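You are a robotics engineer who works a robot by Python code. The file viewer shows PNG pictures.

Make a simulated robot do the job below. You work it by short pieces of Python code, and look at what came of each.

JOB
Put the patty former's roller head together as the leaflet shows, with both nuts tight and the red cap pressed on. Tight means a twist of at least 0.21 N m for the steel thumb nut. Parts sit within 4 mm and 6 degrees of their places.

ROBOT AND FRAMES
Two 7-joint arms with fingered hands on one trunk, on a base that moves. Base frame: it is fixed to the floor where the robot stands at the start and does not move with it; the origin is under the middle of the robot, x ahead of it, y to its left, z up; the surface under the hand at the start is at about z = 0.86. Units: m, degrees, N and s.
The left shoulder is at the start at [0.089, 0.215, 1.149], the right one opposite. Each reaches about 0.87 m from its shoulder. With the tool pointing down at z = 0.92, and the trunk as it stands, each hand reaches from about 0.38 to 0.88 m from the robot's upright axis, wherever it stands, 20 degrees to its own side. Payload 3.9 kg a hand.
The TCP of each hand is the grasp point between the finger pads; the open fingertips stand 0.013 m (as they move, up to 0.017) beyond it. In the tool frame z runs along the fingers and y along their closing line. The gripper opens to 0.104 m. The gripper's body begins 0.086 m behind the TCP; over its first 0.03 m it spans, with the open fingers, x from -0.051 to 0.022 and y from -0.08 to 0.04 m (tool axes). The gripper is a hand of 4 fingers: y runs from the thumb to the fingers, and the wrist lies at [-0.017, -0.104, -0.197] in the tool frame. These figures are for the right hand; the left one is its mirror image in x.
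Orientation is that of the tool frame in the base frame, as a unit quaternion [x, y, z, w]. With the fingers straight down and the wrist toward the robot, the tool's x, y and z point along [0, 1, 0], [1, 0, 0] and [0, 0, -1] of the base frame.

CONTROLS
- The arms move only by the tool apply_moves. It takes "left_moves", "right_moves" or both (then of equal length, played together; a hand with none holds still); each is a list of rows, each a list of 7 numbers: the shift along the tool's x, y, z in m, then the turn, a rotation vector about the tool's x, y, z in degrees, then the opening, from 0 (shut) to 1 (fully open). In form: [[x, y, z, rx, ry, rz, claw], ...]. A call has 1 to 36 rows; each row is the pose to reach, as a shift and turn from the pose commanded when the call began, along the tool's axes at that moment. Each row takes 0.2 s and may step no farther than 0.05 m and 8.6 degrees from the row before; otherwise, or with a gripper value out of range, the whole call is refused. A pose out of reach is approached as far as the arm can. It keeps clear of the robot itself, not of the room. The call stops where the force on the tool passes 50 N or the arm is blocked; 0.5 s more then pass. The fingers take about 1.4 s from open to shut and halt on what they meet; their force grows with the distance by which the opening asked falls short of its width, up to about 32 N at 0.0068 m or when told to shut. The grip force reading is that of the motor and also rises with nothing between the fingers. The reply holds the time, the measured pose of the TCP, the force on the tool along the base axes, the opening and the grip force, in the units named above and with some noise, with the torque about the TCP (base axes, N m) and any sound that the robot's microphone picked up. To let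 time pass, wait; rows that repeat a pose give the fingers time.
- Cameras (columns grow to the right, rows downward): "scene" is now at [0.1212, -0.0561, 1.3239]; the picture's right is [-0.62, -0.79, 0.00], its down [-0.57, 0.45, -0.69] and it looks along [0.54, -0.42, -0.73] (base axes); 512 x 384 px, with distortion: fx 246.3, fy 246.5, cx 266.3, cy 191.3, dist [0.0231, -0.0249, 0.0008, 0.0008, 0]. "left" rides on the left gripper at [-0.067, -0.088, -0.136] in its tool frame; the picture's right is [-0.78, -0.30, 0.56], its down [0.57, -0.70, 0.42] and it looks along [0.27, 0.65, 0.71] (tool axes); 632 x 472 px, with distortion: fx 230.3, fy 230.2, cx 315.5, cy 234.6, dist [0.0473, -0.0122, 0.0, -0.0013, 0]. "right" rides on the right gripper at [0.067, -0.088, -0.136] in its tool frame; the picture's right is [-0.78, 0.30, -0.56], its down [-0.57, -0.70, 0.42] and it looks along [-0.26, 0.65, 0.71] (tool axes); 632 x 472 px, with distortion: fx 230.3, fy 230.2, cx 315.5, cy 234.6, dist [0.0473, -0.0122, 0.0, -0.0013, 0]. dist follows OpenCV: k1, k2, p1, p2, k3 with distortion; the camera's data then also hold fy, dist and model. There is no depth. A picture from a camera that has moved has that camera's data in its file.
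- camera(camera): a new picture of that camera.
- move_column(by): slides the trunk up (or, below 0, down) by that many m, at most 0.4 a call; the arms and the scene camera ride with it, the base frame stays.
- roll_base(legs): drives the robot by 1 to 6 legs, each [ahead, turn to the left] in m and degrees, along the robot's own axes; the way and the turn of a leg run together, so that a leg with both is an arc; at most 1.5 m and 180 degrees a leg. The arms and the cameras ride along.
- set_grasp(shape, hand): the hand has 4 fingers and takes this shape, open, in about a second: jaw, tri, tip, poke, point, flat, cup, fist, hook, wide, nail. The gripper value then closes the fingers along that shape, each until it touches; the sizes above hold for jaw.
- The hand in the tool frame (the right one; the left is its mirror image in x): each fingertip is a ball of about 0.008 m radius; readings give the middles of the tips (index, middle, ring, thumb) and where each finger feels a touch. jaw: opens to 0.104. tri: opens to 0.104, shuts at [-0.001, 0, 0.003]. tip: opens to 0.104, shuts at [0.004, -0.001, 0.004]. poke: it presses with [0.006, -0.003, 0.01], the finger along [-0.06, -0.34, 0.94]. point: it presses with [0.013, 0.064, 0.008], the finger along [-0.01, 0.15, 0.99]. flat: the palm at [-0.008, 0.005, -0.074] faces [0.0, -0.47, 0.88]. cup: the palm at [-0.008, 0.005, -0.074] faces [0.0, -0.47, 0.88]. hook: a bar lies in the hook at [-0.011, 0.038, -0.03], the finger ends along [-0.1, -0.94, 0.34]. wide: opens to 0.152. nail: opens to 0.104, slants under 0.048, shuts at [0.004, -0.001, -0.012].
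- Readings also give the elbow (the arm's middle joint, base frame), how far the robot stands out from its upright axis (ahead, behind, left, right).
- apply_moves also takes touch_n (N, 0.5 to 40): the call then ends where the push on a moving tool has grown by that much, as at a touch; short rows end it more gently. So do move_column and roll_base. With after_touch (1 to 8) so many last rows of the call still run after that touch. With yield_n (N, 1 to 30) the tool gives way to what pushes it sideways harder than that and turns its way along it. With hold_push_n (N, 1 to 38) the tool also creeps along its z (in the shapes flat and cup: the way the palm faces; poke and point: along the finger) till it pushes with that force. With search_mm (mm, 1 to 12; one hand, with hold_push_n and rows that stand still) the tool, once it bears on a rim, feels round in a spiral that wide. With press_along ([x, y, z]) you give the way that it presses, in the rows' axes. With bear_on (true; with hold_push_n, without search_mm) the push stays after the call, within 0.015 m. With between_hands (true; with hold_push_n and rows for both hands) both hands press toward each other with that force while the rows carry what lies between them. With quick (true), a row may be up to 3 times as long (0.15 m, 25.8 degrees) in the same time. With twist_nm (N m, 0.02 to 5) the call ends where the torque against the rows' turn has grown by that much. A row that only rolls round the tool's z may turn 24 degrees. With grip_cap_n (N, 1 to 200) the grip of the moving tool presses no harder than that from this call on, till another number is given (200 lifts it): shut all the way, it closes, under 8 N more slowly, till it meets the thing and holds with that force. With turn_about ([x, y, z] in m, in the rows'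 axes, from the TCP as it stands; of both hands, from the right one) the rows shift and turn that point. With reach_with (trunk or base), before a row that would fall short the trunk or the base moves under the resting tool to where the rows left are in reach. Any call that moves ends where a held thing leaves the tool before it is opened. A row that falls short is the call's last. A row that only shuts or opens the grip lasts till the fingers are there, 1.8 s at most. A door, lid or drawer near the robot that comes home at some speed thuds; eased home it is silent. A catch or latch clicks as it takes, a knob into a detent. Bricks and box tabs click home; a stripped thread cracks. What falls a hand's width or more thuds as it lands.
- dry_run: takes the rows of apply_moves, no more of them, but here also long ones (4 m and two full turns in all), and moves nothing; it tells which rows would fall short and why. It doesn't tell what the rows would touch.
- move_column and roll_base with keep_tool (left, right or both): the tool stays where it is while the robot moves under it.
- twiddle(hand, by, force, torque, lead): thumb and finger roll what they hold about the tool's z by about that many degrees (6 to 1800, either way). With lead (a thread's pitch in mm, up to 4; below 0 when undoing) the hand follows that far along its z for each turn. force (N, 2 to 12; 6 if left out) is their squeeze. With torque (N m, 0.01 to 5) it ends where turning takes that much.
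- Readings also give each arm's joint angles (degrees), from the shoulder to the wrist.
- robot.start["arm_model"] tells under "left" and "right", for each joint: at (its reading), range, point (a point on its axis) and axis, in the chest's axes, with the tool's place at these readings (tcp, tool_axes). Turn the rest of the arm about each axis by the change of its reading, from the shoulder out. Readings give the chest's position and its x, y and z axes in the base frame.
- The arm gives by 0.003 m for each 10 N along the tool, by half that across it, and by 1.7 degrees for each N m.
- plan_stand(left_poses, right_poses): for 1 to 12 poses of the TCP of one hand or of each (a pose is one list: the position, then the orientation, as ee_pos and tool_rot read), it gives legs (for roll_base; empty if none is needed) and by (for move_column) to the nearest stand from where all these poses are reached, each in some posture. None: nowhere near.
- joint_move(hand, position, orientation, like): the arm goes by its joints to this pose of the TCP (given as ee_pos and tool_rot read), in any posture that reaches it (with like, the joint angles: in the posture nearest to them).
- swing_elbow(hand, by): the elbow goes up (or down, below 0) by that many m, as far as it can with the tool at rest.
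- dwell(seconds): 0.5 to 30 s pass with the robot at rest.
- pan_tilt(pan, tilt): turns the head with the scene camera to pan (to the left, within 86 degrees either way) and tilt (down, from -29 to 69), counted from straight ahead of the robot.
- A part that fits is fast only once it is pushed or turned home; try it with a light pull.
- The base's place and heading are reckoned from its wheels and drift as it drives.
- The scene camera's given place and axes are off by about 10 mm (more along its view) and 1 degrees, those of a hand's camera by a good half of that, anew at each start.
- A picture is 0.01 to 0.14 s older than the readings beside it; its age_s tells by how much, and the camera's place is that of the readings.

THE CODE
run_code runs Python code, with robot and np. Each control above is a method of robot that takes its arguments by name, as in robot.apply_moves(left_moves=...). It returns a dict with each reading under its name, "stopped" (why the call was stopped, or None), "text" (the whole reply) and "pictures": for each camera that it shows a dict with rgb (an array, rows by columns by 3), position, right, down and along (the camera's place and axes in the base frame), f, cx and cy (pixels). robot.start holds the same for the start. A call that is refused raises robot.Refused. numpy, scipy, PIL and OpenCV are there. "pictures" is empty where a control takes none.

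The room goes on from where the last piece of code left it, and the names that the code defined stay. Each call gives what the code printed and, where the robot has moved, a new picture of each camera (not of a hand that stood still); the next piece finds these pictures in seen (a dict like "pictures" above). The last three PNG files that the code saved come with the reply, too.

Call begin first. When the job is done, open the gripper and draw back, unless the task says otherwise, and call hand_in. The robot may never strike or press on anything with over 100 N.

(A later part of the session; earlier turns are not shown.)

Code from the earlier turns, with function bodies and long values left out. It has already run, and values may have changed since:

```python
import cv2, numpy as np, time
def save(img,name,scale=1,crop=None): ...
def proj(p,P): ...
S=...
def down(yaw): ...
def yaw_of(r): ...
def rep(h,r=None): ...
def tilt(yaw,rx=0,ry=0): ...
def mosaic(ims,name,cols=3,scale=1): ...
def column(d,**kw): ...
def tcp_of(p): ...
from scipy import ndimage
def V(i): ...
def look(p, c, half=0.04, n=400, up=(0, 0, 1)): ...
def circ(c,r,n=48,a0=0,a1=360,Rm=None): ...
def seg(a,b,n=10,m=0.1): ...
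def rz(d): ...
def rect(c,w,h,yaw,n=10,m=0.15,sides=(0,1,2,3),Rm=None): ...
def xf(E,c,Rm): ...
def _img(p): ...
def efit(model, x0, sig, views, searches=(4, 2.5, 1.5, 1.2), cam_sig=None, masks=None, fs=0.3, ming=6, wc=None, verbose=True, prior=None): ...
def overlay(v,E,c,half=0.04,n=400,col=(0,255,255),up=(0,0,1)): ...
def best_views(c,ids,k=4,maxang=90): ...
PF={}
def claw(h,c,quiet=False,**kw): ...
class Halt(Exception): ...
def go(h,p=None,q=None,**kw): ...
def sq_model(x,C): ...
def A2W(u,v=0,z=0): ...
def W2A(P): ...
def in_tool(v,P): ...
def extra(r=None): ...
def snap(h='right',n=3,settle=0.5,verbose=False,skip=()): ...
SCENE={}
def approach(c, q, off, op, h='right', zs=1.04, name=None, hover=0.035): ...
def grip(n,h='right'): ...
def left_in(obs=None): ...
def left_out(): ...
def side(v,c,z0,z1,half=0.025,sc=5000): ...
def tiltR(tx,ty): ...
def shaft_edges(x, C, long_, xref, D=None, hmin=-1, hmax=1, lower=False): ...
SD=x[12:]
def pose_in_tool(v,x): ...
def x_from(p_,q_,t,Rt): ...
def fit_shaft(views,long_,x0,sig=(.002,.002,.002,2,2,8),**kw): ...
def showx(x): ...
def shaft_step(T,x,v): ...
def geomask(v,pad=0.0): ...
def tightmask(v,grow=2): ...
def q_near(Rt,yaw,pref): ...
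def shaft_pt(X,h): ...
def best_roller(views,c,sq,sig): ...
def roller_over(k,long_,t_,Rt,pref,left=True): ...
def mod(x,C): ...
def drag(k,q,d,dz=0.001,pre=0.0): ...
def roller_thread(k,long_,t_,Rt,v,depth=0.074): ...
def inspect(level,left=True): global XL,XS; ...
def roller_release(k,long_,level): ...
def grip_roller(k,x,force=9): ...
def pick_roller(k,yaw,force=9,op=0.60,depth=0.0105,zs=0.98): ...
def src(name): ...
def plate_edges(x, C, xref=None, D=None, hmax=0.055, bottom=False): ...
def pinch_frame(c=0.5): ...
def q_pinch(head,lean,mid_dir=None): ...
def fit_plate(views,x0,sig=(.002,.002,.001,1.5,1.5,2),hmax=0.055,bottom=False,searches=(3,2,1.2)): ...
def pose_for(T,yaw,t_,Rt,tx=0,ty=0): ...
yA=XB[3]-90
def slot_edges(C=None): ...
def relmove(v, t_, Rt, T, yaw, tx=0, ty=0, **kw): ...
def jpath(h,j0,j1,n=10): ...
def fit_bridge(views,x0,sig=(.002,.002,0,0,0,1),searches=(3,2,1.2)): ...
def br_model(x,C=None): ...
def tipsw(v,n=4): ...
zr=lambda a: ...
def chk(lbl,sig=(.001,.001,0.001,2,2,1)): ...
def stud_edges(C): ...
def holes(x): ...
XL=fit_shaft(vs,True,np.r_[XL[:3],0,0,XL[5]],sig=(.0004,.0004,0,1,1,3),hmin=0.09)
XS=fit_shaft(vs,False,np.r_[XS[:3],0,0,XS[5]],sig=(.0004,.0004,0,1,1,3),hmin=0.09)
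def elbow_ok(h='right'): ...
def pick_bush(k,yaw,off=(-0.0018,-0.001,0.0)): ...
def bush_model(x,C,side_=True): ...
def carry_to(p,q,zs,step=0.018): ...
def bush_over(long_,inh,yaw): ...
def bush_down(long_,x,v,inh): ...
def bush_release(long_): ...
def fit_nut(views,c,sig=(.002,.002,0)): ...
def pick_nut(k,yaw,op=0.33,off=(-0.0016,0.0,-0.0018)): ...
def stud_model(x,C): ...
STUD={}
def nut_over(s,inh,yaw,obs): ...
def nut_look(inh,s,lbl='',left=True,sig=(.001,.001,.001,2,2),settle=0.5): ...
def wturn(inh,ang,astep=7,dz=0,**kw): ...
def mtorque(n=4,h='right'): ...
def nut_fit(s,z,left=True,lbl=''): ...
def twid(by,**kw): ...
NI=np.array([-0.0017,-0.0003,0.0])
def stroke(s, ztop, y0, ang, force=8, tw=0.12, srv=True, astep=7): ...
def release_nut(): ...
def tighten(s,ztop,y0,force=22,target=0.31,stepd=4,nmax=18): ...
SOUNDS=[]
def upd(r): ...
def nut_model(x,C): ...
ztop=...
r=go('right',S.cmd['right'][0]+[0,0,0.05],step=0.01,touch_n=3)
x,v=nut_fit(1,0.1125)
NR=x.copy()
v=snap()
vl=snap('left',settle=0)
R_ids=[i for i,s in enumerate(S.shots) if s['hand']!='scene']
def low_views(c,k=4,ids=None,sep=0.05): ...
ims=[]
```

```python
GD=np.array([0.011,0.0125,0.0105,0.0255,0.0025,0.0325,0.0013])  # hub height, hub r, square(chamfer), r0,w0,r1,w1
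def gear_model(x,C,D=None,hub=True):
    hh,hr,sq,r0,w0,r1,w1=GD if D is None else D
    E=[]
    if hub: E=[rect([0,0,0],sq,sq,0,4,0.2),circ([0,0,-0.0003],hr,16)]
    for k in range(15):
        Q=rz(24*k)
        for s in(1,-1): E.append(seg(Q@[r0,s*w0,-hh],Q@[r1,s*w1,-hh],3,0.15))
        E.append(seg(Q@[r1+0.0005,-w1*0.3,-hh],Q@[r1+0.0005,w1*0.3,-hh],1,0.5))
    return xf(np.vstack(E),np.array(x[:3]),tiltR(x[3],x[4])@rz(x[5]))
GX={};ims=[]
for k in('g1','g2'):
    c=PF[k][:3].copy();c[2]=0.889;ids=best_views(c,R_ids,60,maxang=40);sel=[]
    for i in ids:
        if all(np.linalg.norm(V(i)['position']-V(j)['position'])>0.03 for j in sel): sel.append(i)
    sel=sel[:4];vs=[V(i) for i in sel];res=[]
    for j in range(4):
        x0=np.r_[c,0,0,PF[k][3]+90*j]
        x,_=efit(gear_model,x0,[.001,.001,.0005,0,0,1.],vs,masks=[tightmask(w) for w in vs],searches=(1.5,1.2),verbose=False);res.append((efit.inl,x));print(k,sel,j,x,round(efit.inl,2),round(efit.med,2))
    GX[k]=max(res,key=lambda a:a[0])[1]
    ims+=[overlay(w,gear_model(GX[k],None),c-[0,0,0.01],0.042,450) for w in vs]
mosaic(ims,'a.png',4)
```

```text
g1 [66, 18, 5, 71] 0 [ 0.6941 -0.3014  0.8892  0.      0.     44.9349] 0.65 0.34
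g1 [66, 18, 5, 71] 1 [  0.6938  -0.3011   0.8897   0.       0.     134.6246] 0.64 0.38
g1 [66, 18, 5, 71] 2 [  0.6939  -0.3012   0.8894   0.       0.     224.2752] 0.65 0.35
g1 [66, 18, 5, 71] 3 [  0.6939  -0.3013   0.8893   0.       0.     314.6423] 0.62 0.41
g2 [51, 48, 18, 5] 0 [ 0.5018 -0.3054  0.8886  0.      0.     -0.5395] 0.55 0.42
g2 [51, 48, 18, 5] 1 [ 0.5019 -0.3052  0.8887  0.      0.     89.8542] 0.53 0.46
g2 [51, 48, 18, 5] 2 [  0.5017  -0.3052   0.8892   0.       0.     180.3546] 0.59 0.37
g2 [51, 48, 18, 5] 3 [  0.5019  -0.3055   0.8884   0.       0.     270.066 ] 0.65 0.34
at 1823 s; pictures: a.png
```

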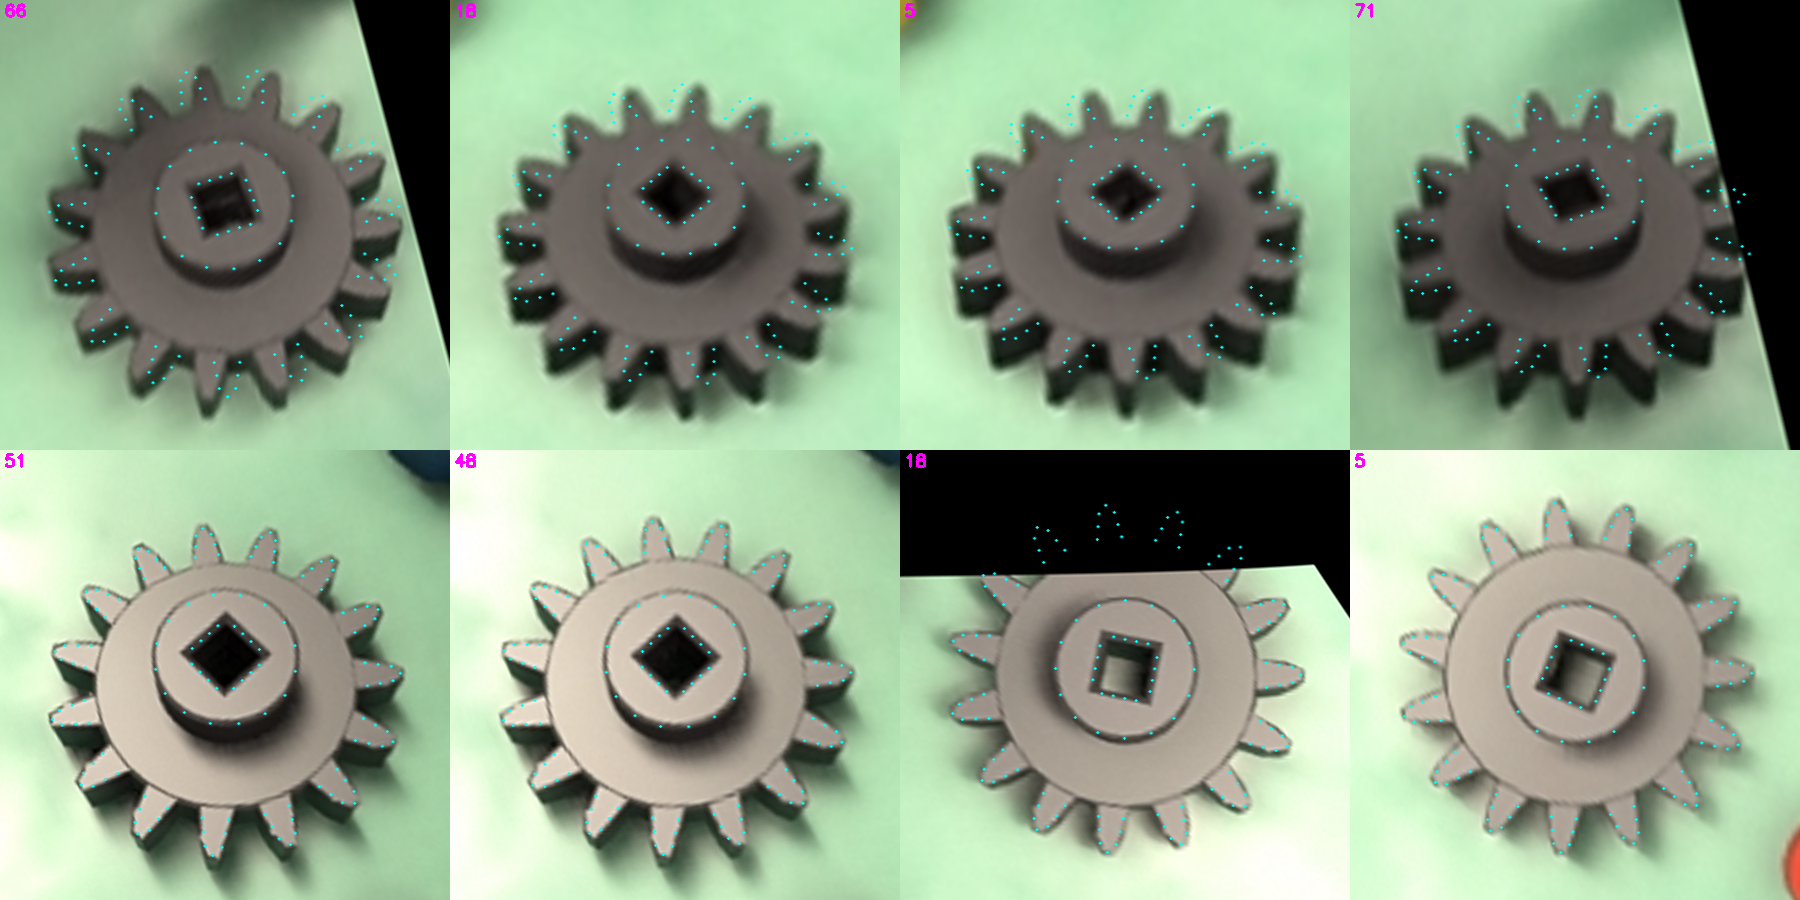

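```python
vs=[V(i) for i in(51,48,18,5)]
x,_=efit(lambda x,C:gear_model(x[:6],C,x[6:]),np.r_[GX['g2'],GD],[.001,.001,.0005,0,0,1,.0005,.0003,.001,0,.0005,.0005,.0005],vs,masks=[tightmask(w) for w in vs],searches=(2,1.5,1.2),cam_sig=(0.0003,0.0005));print(x)
GD=x[6:].copy();GX['g2']=x[:6].copy()
vs=[V(i) for i in(66,18,5,71)]
GX['g1'],_=efit(gear_model,np.r_[GX['g1'][:3],0,0,134.6],[.001,.001,.0005,0,0,1.],vs,masks=[tightmask(w) for w in vs],searches=(2,1.5,1.2));print(GX['g1'])
def fit_gear(views,x0,sig=(.002,.002,0,0,0,3),searches=(3,2,1.2),prior=None):
    x,_=efit(gear_model,x0,sig,views,masks=[tightmask(w) for w in views],searches=searches);return x
def gear_approach(X,yaw,op=0.68):
    c=X[:3].copy();c[2]=0.889
    off=np.array([-0.0005,0.0,-0.0115])
    v=approach(c,down(yaw),off,op,zs=0.98,hover=0.04);elbow_ok()
    x=fit_gear([v],np.r_[c,0,0,X[5]]);print('before',x,in_tool(v,x[:3])*1000)
    r=go('right',S.cmd['right'][0]+[0,0,-0.004],step=0.001,touch_n=1.5,ease=False);rep('right')
    return x
def gear_grip(x,force=9):
    grip(force)
    v=snap(settle=0);x=fit_gear([v],x,sig=(.002,.002,0,0,0,4));t_,Rt=pose_in_tool(v,x);print('held',x,t_*1000)
    im1=overlay(v,gear_model(x,None),x[:3],0.06,600)
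    r=go('right',S.cmd['right'][0]+[0,0,0.015],step=0.005)
    v=snap(settle=2);x0=x_from(*tcp_of(v),t_,Rt);x=fit_gear([v],x0,sig=(.001,.001,.0005,1,1,2));t_,Rt=pose_in_tool(v,x);print('lifted',x-x0,t_*1000,S.last['right_mean force'],S.last['right_gripper_width'])
    mosaic([im1,overlay(v,gear_model(x,None),x[:3],0.06,600)],'a.png',2)
    return t_,Rt
left_out()
go('right',A2W(-0.02,-0.04,0.22),down(-15))
column(1.28-S.last['chest position'][2])
go('right',[0.48,-0.32,1.05],down(0));elbow_ok()
x=gear_approach(GX['g2'],GX['g2'][5]+96-360)
t_,Rt=gear_grip(x)
```

```text
fit n [137, 135, 106, 137] med 0.21 in 0.76
[  0.5019  -0.3055   0.8897   0.       0.     270.1495   0.012    0.0122   0.0114   0.0255   0.0029   0.0332   0.0014]
fit n [129, 127, 123, 114] med 0.26 in 0.82
[  0.6943  -0.3014   0.8896   0.       0.     134.7799]
chest [-0.0006, -0.0001, 1.2819] None
j [22.4, 54.5, -26.2, 127.8, 40.1, -79.2, 38.5] elbow [0.0763, -0.4767, 1.1276]
  servo err [0.95 1.03 0.32]
  servo err [ 0.29 -0.87 -0.78]
  servo err [-0.58  0.16  0.79]
j [17.1, 44.3, -39.9, 107.3, 27.1, -56.4, 29.9] elbow [0.0662, -0.4367, 1.0814]
fit n [22] med 0.42 in 0.59
before [  0.5002  -0.3068   0.889    0.       0.     269.3641] [ -1.47    -2.3733 -12.2882]
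right t=1841.1 pos [ 0.5028 -0.3056  0.8767] yaw 5.8 z [ 0.001  0.001 -1.   ] F [-0.1, 0.8, 1.5] T [-0.01, -0.01, 0.0] w 0.0692 g 0.0 stop: stopped in row 2 (right hand): the force on the tool changed by as much as was asked; the commanded pose now lies on the row's line, as far along as the tool got
grip w 0.0573 g 9.0 F [-0.03, -0.57, 0.17] touch [[0.0107, 0.0331, 0.0039], [-0.0106, 0.0314, 0.0031], None, [0.0009, -0.0312, 0.0027]] tips [[0.0105, 0.0354, 0.0046], [-0.0109, 0.0369, 0.003], [-0.0303, -0.0048, -0.064], [0.0007, -0.0378, 0.0031]]
fit n [12] med 0.17 in 0.83
held [  0.5006  -0.3074   0.889    0.       0.     271.619 ] [ -1.4245  -1.5398 -12.494 ]
fit n [13] med 0.17 in 0.77
lifted [-0.0002  0.0002 -0.      0.0838 -0.2832  0.321 ] [ -1.186   -1.7269 -12.4627] [0.22, -0.01, -0.6] 0.0581
at 1846 s; pictures: scene, right, left, a.png
```

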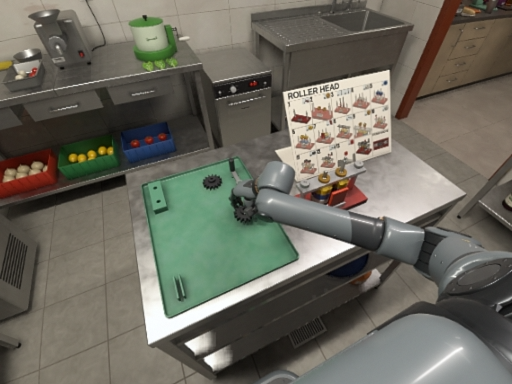

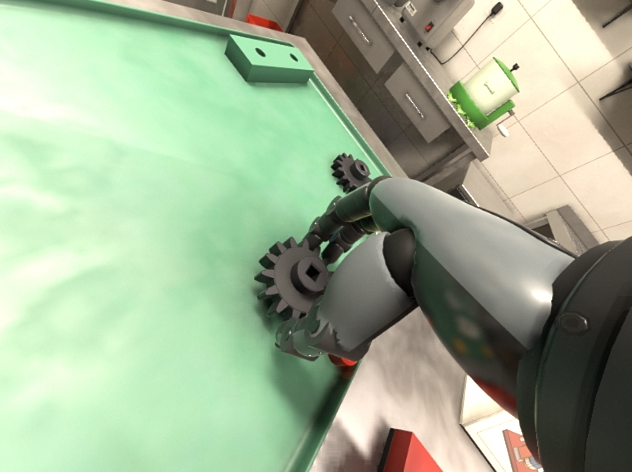

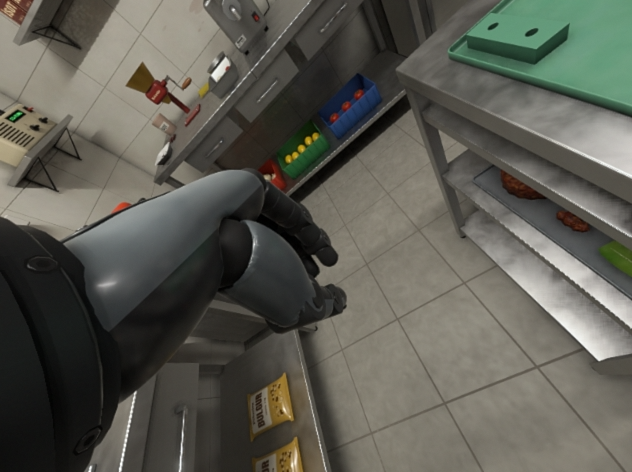

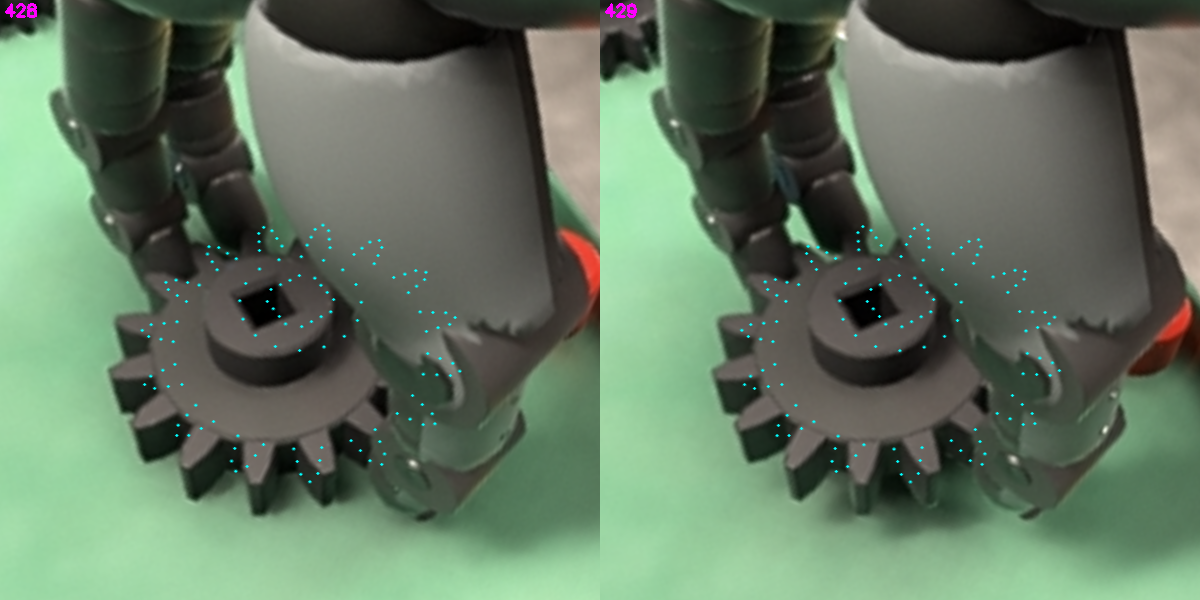

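```python
print(len(S.shots))
mosaic([overlay(V(i),gear_model(GX['g2'],None),GX['g2'][:3],0.06,450) for i in (250,260,313,423,425,426,427,428)],'a.png',4)
save(np.dstack([tightmask(V(429))]*3)//2+V(429)['rgb']//2,'b.png',1)
```

```text
430
at 1846 s; pictures: a.png, b.png
```

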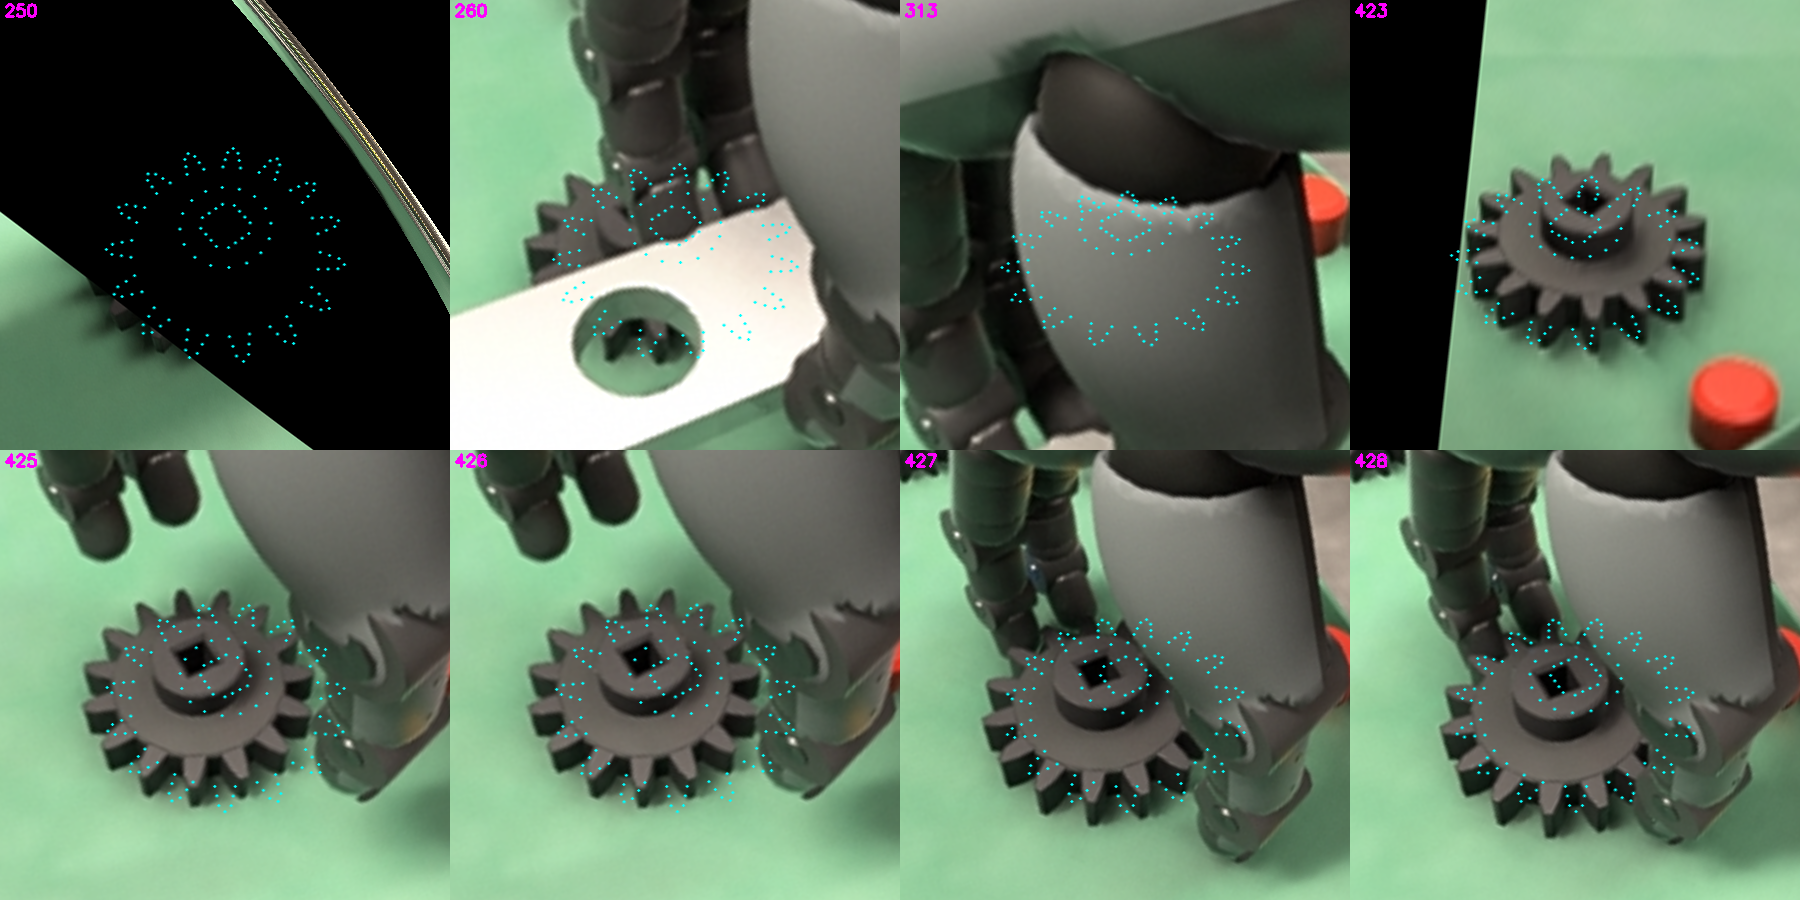

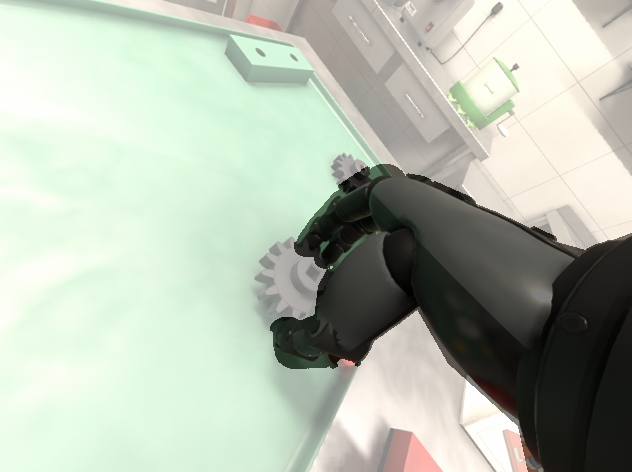

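```python
r=go('right',S.cmd['right'][0]+[0,0,-0.019],step=0.002,touch_n=1.5,ease=False);rep('right')
claw('right',0.0,grip_cap_n=3,quiet=True);claw('right',0.70,quiet=True)
go('right',S.cmd['right'][0]+[0,0,0.04],step=0.008)
v=snap()
def gear_search(v,x0,rng=0.012,yaws=None):
    _img(v);m=tightmask(v);best=[]
    g=cv2.cvtColor(v['rgb'],cv2.COLOR_RGB2GRAY).astype(np.float32);G=np.hypot(cv2.Sobel(g,cv2.CV_32F,1,0),cv2.Sobel(g,cv2.CV_32F,0,1));G=np.minimum(G,80)*(m>0)
    for yw in (np.arange(-12,12,2)+x0[5] if yaws is None else yaws):
        E=gear_model(np.r_[x0[:5],yw],None)[:,:3]
        for dx in np.arange(-rng,rng+1e-6,0.001):
            for dy in np.arange(-rng,rng+1e-6,0.001):
                u=proj(v,E+[dx,dy,0]);best.append((ndimage.map_coordinates(G,[u[:,1],u[:,0]],order=1).mean(),dx,dy,yw))
    s,dx,dy,yw=max(best);return np.r_[x0[0]+dx,x0[1]+dy,x0[2:5],yw]
x=gear_search(v,GX['g2']);print(x);x=fit_gear([v],x,searches=(2,1.5,1.2));print(x)
xs,_=efit(sq_model,[*x[:3],x[5],GD[2]],[.001,.001,0,15,.0005],[v],masks=[tightmask(v)]);print('square',xs)
ims=[overlay(v,gear_model(x,None),x[:3],0.05,450)]
ids=[i for i in sorted(best_views(GX['g2'][:3],R_ids,400)) if 100<i<200];print(ids)
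ims+=[overlay(V(i),gear_model(GX['g2'],None),GX['g2'][:3],0.05,450) for i in ids[::max(1,len(ids)//7)][:7]]
mosaic(ims,'a.png',4)
```

```text
right t=1849.0 pos [ 0.5028 -0.3058  0.8766] yaw 5.8 z [ 0.001  0.001 -1.   ] F [0.0, 0.0, -0.6] T [-0.01, -0.03, -0.01] w 0.0575 g 8.7 stop: stopped in row 10 (right hand): the force on the tool changed by as much as was asked; the commanded pose now lies on the row's line, as far along as the tool got
[  0.5029  -0.3005   0.8897   0.       0.     266.1495]
fit n [124] med 0.26 in 0.79
[  0.5031  -0.3003   0.8897   0.       0.     265.6498]
fit n [28] med 0.14 in 1.00
square [  0.5023  -0.2997   0.8897 265.3924   0.0091]
[101, 103, 105, 111, 112, 113, 120, 121, 122, 133, 134, 136, 138, 139, 141, 154, 155, 157, 158, 160, 163, 164, 170, 171, 173, 174, 177, 178, 185, 187, 188, 191, 192, 198, 199]
at 1854 s; pictures: scene, right, a.png
```

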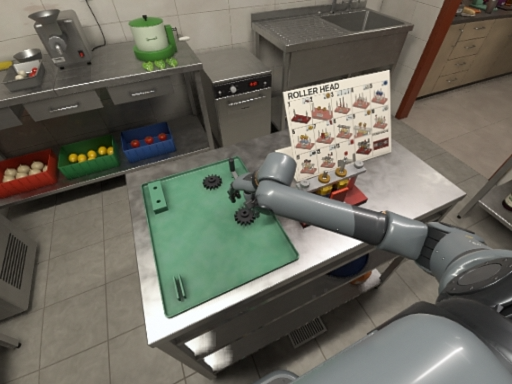

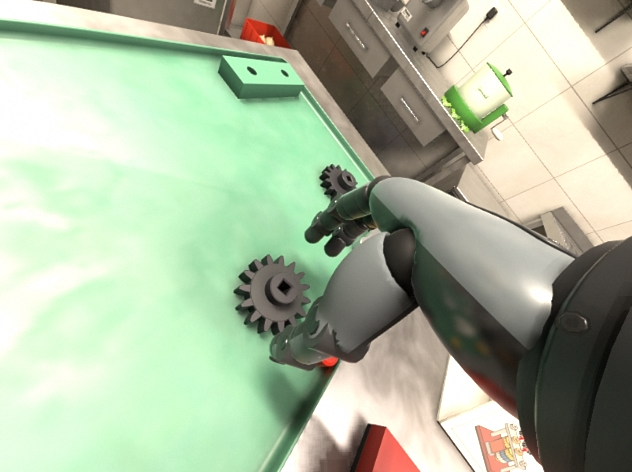

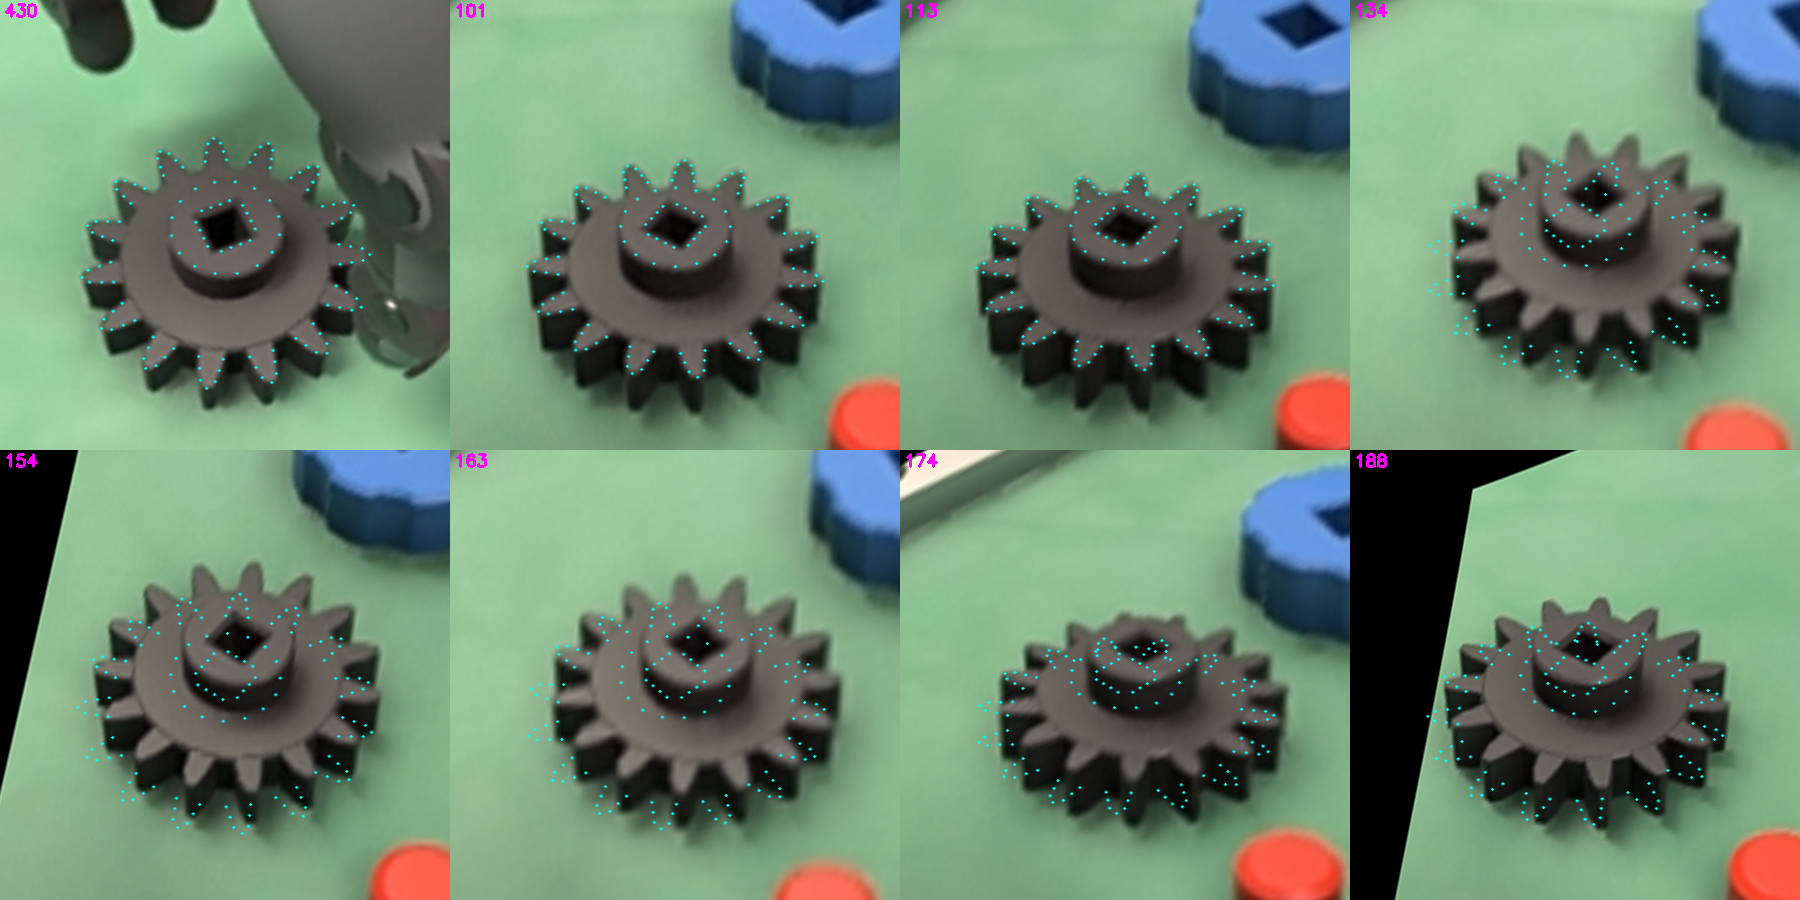

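```python
GX['g2']=x.copy()
x=gear_approach(GX['g2'],GX['g2'][5]+96-360)
t_,Rt=gear_grip(x)
```

```text
servo err [2.38 0.87 0.46]
  servo err [-0.4   0.94  0.72]
  servo err [-0.13 -0.82 -1.72]
  servo err [-1.21 -0.39  0.04]
  servo err [0.07 0.45 1.02]
j [16.5, 42.3, -40.1, 107.6, 22.3, -58.9, 35.4] elbow [0.0675, -0.4299, 1.0686]
fit n [63] med 0.29 in 0.81
before [  0.503   -0.3014   0.889    0.       0.     266.0677] [ -1.1255  -0.0582 -12.523 ]
right t=1864.5 pos [ 0.5032 -0.2999  0.8761] yaw 1.5 z [ 0.003  0.    -1.   ] F [0.4, -0.9, 1.5] T [-0.03, -0.07, 0.01] w 0.0714 g 0.0 stop: stopped in row 4 (right hand): the force on the tool changed by as much as was asked; the commanded pose now lies on the row's line, as far along as the tool got
grip w 0.0545 g 8.7 F [0.41, 0.0, 0.3] touch [[0.0099, 0.0292, 0.0041], [-0.0137, 0.0293, 0.0055], None, [0.0002, -0.0347, 0.003]] tips [[0.0105, 0.0354, 0.0039], [-0.0118, 0.0315, 0.0026], [-0.0302, -0.0065, -0.0596], [-0.0005, -0.0394, 0.002]]
fit n [44] med 0.34 in 0.73
held [  0.501   -0.3023   0.889    0.       0.     263.413 ] [ -2.9297  -1.8308 -13.3718]
fit n [44] med 0.27 in 0.84
lifted [-0.0003  0.      0.0003  1.1692  0.6078  0.1634] [ -2.8732  -2.1592 -13.684 ] [-0.03, 0.03, -0.71] 0.0542
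at 1870 s; pictures: scene, right, a.png
```

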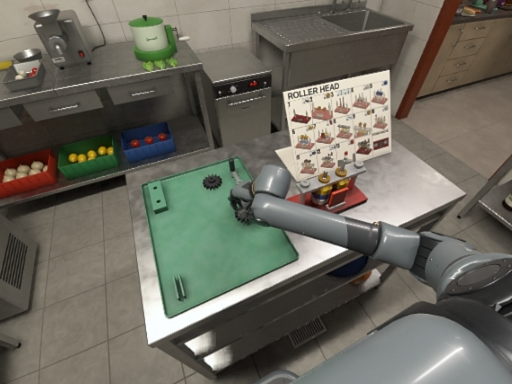

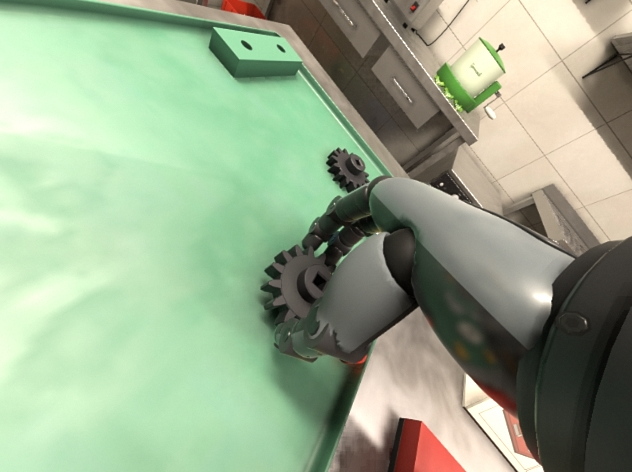

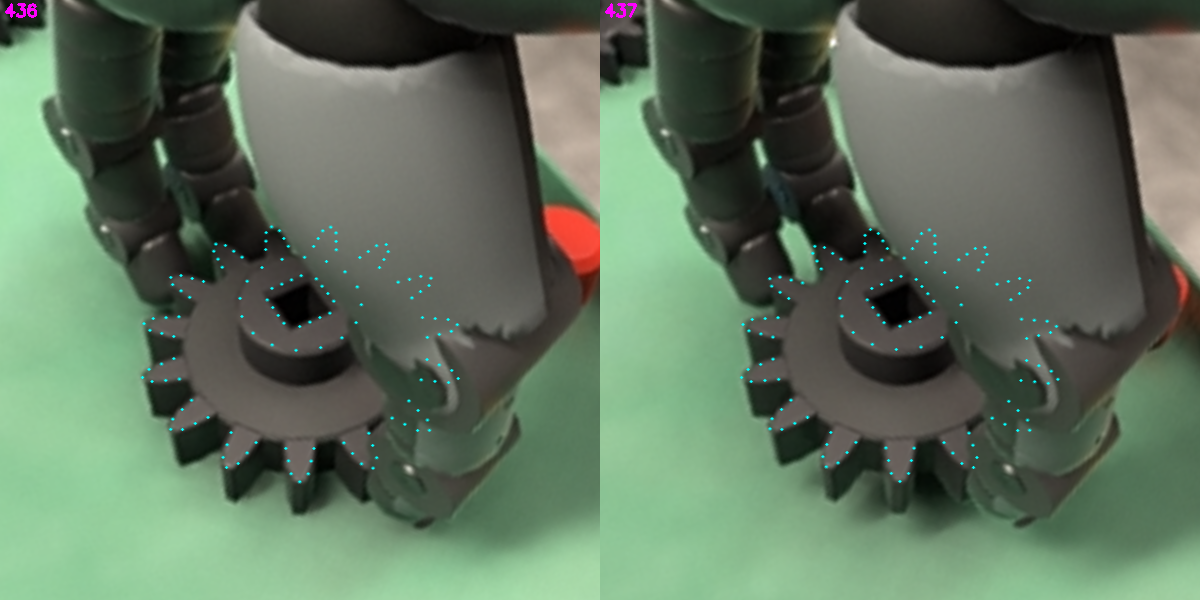

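```python
vs=[V(i) for i in(423,424,422,421,364,397,378)];print([w['hand'] for w in vs])
XL=fit_shaft(vs,True,np.r_[XL[:3],0,0,XL[5]],sig=(.0004,.0004,0,1,1,3),hmin=0.09);XS=fit_shaft(vs,False,np.r_[XS[:3],0,0,XS[5]],sig=(.0004,.0004,0,1,1,3),hmin=0.09);print('L',showx(XL),W2A(shaft_pt(XL,SD[13])));print('S',showx(XS),W2A(shaft_pt(XS,SD[11])))
w=V(436);xg=fit_gear([w],np.r_[0.501,-0.3023,0.8897,0,0,263.4],sig=(.002,.002,0,0,0,4));tz=in_tool(w,xg[:3])[2];print(xg,tz)
v=V(437);x0=x_from(*tcp_of(v),np.r_[t_[:2],tz],pose_in_tool(w,xg)[1]);x=fit_gear([v],x0,sig=(.001,.001,.0002,.7,.7,2));t_,Rt=pose_in_tool(v,x);print(t_*1000,x)
GH=0.0267
def tgt_yaw(X,want=None):
    want=yA if want is None else want
    return want+((X[5]-want+45)%90-45)
def gear_over(long_,t_,Rt):
    X=XL if long_ else XS;ht=SD[13] if long_ else SD[11];yw=tgt_yaw(X)
    T=shaft_pt(X,ht+0.004+GH);p,q=pose_for(T,yw,t_,Rt);print('tool yaw',yaw_of(q))
    carry_to(p,q,max(p[2]+0.008,1.05));left_in()
    r=go('right',p,step=0.006,touch_n=3)
    if r['stopped']: raise Halt('touch')
    for k in range(3):
        v=snap();vl=snap('left',settle=0);x0=x_from(*tcp_of(v),t_,Rt)
        x=fit_gear([v,vl],x0,sig=(.001,.001,.0007,1,1,2),searches=(2.5,1.8,1.2));t_,Rt=pose_in_tool(v,x)
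        e=shaft_pt(X,ht)-shaft_pt(x,-GH);print('fit',showx(x),'bottom err',(e*1000).round(2),'dyaw %.1f'%((x[5]-yw+180)%360-180))
        if np.linalg.norm(e[:2])<0.0006 and abs((x[5]-yw+180)%360-180)<1 or k==2: break
        relmove(v,t_,Rt,T,yw,step=0.003,touch_n=2)
    mosaic([overlay(w,[gear_model(x,None),shaft_edges(X,w['position'],long_,X,hmin=0.09)],x[:3]-[0,0,0.025],0.055,750) for w in (v,vl)],'a.png',2)
    return x,v,t_,Rt
x,v,t_,Rt=gear_over(False,t_,Rt);elbow_ok()
```

```text
['right', 'left', 'right', 'left', 'right', 'right', 'right']
fit n [38, 33, 33, 33, 36, 35, 35] med 0.14 in 0.91
fit n [27, 29, 23, 29, 14, 25, 22] med 0.10 in 0.91
L uvz [29.96 -1.31 13.3 ] lean(u,v) 0.10 0.30 yaw 2.3 [ 0.0302 -0.0005  0.1623]
S uvz [-29.55  -0.51  13.3 ] lean(u,v) 0.05 -0.19 yaw 1.5 [-0.0294 -0.0009  0.1328]
fit n [45] med 0.29 in 0.78
[  0.5006  -0.3021   0.8897   0.       0.     263.3212] -0.014071778852556992
fit n [45] med 0.31 in 0.82
[ -2.7171  -2.4098 -14.0772] [  0.5002  -0.3022   0.9046   0.3922   0.4331 -96.8113]
tool yaw -5.176754330111587
fit n [41, 106] med 0.26 in 0.74
fit uvz [-29.18  -2.22 163.34] lean(u,v) -0.02 -0.49 yaw 1.7 bottom err [ 1.11 -0.02 -3.84] dyaw 0.1
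fit n [43, 112] med 0.26 in 0.77
fit uvz [-28.9   -1.53 163.31] lean(u,v) -0.20 -0.38 yaw 0.7 bottom err [ 0.59  0.5  -3.81] dyaw -0.8
fit n [41, 104] med 0.26 in 0.78
fit uvz [-29.63  -0.62 163.04] lean(u,v) 0.23 0.14 yaw 2.1 bottom err [-0.3  -0.23 -3.54] dyaw 0.6
j [-6.7, 63.2, 6.2, 121.4, 57.8, -67.0, 14.7] elbow [-0.0521, -0.4865, 1.1535]
at 1887 s; pictures: scene, right, left, a.png
```

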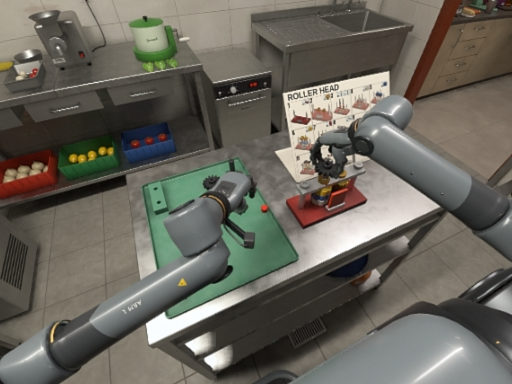

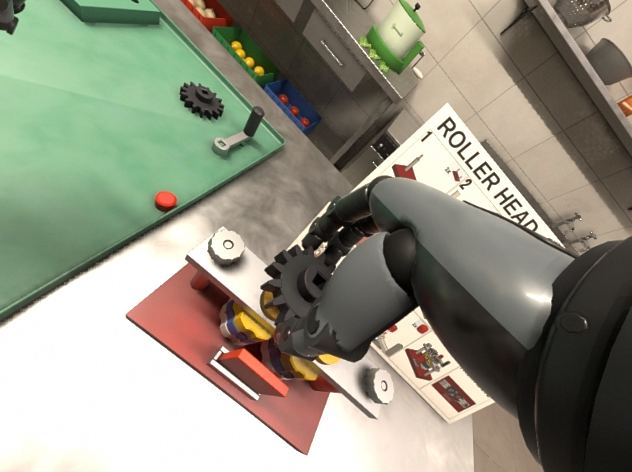

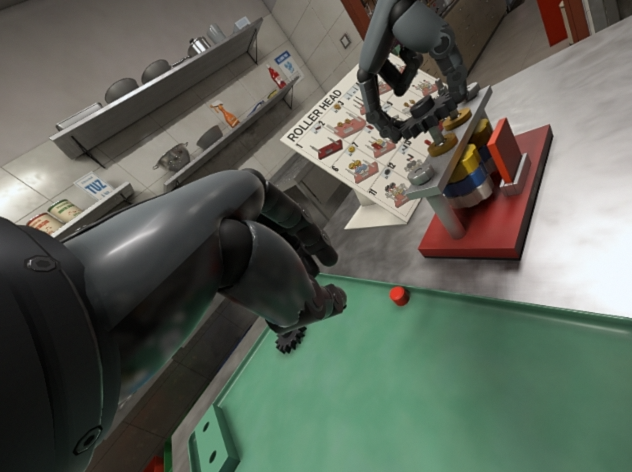

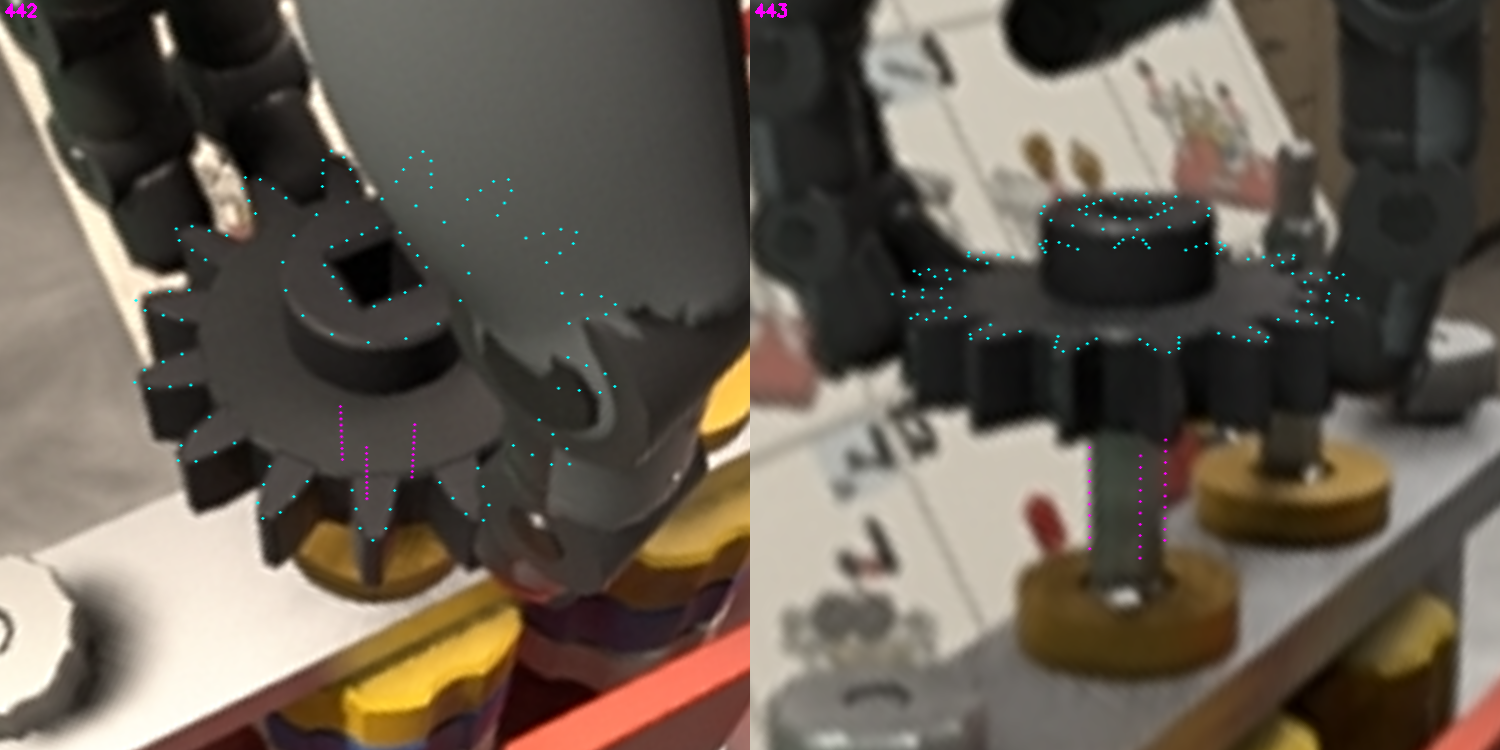

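```python
def gear_down(long_,t_,Rt,dz):
    r=go('right',S.cmd['right'][0]+[0,0,dz],step=0.0015,touch_n=2.5,ease=False);rep('right')
    v=snap();vl=snap('left',settle=0);x0=x_from(*tcp_of(v),t_,Rt)
    x=fit_gear([v,vl],x0,sig=(.001,.001,.0007,1,1,2),searches=(2.5,1.8,1.2));print('held',showx(x0));print('fit',showx(x),S.last['right_mean force'])
    mosaic([overlay(w,[gear_model(x,None)],x[:3]-[0,0,0.015],0.055,750) for w in (v,vl)],'a.png',2)
    return x,v
x,v=gear_down(False,t_,Rt,-0.035)
```

```text
right t=1892.4 pos [ 0.397  -0.5122  0.9994] yaw -4.8 z [-0.004  0.004 -1.   ] F [-0.2, -1.7, 0.1] T [0.0, -0.01, 0.05] w 0.0538 g 9.0 stop: stopped in row 24 (right hand): the force on the tool changed by as much as was asked; the commanded pose now lies on the row's line, as far along as the tool got
fit n [41, 116] med 0.28 in 0.78
held uvz [-30.34   0.35 131.2 ] lean(u,v) 0.24 0.08 yaw 2.1
fit uvz [-30.18   0.37 131.33] lean(u,v) 0.11 -0.01 yaw 2.5 [-0.33, -0.11, 1.0]
at 1893 s; pictures: scene, right, a.png
```

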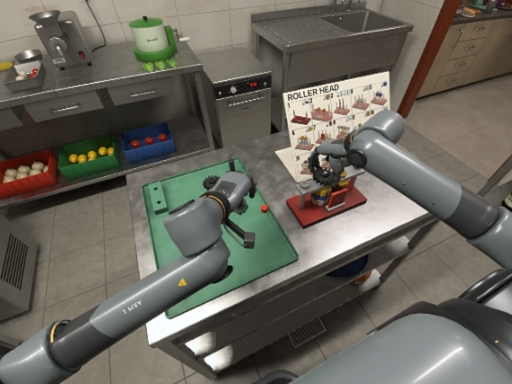

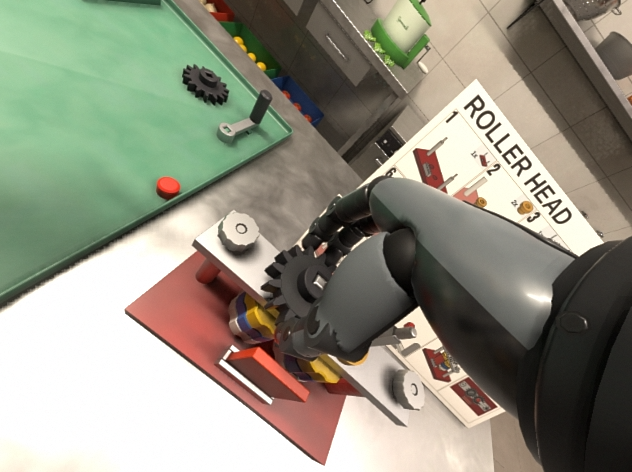

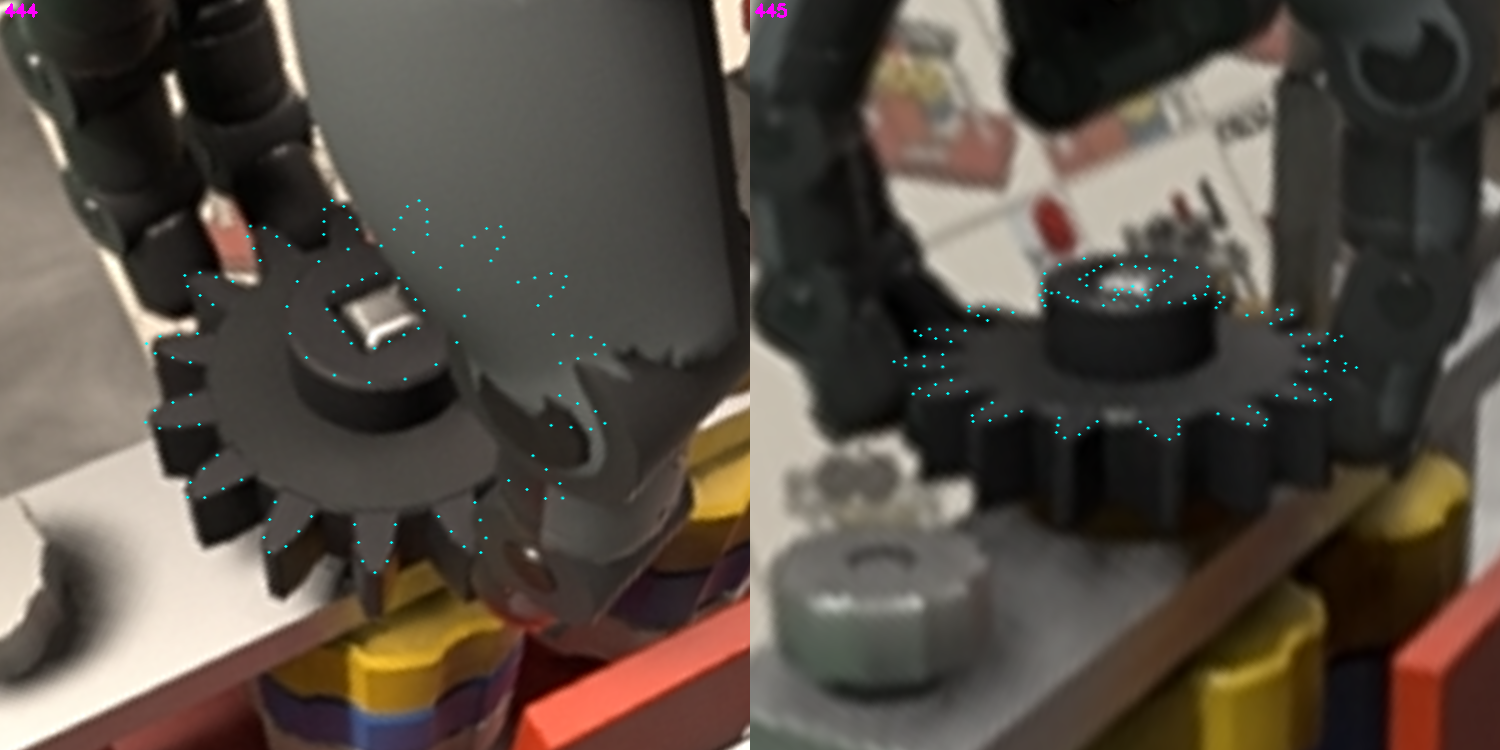

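```python
def gear_release(x):
    claw('right',0.0,grip_cap_n=3,quiet=True);claw('right',0.69,quiet=True)
    r=go('right',np.r_[S.cmd['right'][0][:2],1.085],step=0.01,touch_n=3)
    if r['stopped']: rep('right');raise Halt('touch going up')
    vs=[snap('left')]
    go('right',A2W(0.05,-0.02,0.215),tilt(-5,0));vs.append(snap())
    x=fit_gear(vs,x,sig=(.001,.001,.001,1,1,3));print(showx(x),x[5]-yA)
    mosaic([overlay(w,gear_model(x,None),A2W(0,0,0.12),0.08,750) for w in vs],'a.png',2)
    return x,vs
GL,vs=gear_release(x)
XL=fit_shaft(vs,True,np.r_[XL[:3],0,0,XL[5]],sig=(.0004,.0004,0,1,1,3),hmin=0.09);print('L',showx(XL),W2A(shaft_pt(XL,SD[13])))
left_out()
go('right',A2W(-0.02,-0.04,0.22),down(-15))
column(1.20-S.last['chest position'][2])
go('right',[0.55,-0.28,1.05],down(-15));elbow_ok()
go('right',[0.69,-0.31,0.985],down(-20));elbow_ok()
v=snap();x=gear_search(v,GX['g1'],0.006);x=fit_gear([v],x,searches=(2,1.5,1.2));print(x,GX['g1'])
save(overlay(v,gear_model(x,None),x[:3],0.11,900),'b.png')
```

```text
fit n [121, 133] med 0.22 in 0.81
uvz [-29.95  -0.1  131.18] lean(u,v) 0.08 -0.09 yaw 1.4 1.4251102087765162
fit n [32, 35] med 0.13 in 0.91
L uvz [29.89 -1.41 13.3 ] lean(u,v) 0.17 0.38 yaw 1.6 [ 0.0303 -0.0004  0.1623]
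chest [-0.0007, 0.0008, 1.1997] None
!! off target [ 0.0013 -0.0027 -0.0104] 1.3807626208395125
["right joints allow a turn about the tool's z of: [140.0, -160.0]"]
Traceback (most recent call last):
  File "code174", line 15, in <module>
    go('right',[0.55,-0.28,1.05],down(-15));elbow_ok()
    ~~^^^^^^^^^^^^^^^^^^^^^^^^^^^^^^^^^^^^^
Halt: off target
at 1913 s; pictures: scene, right, left, a.png
```

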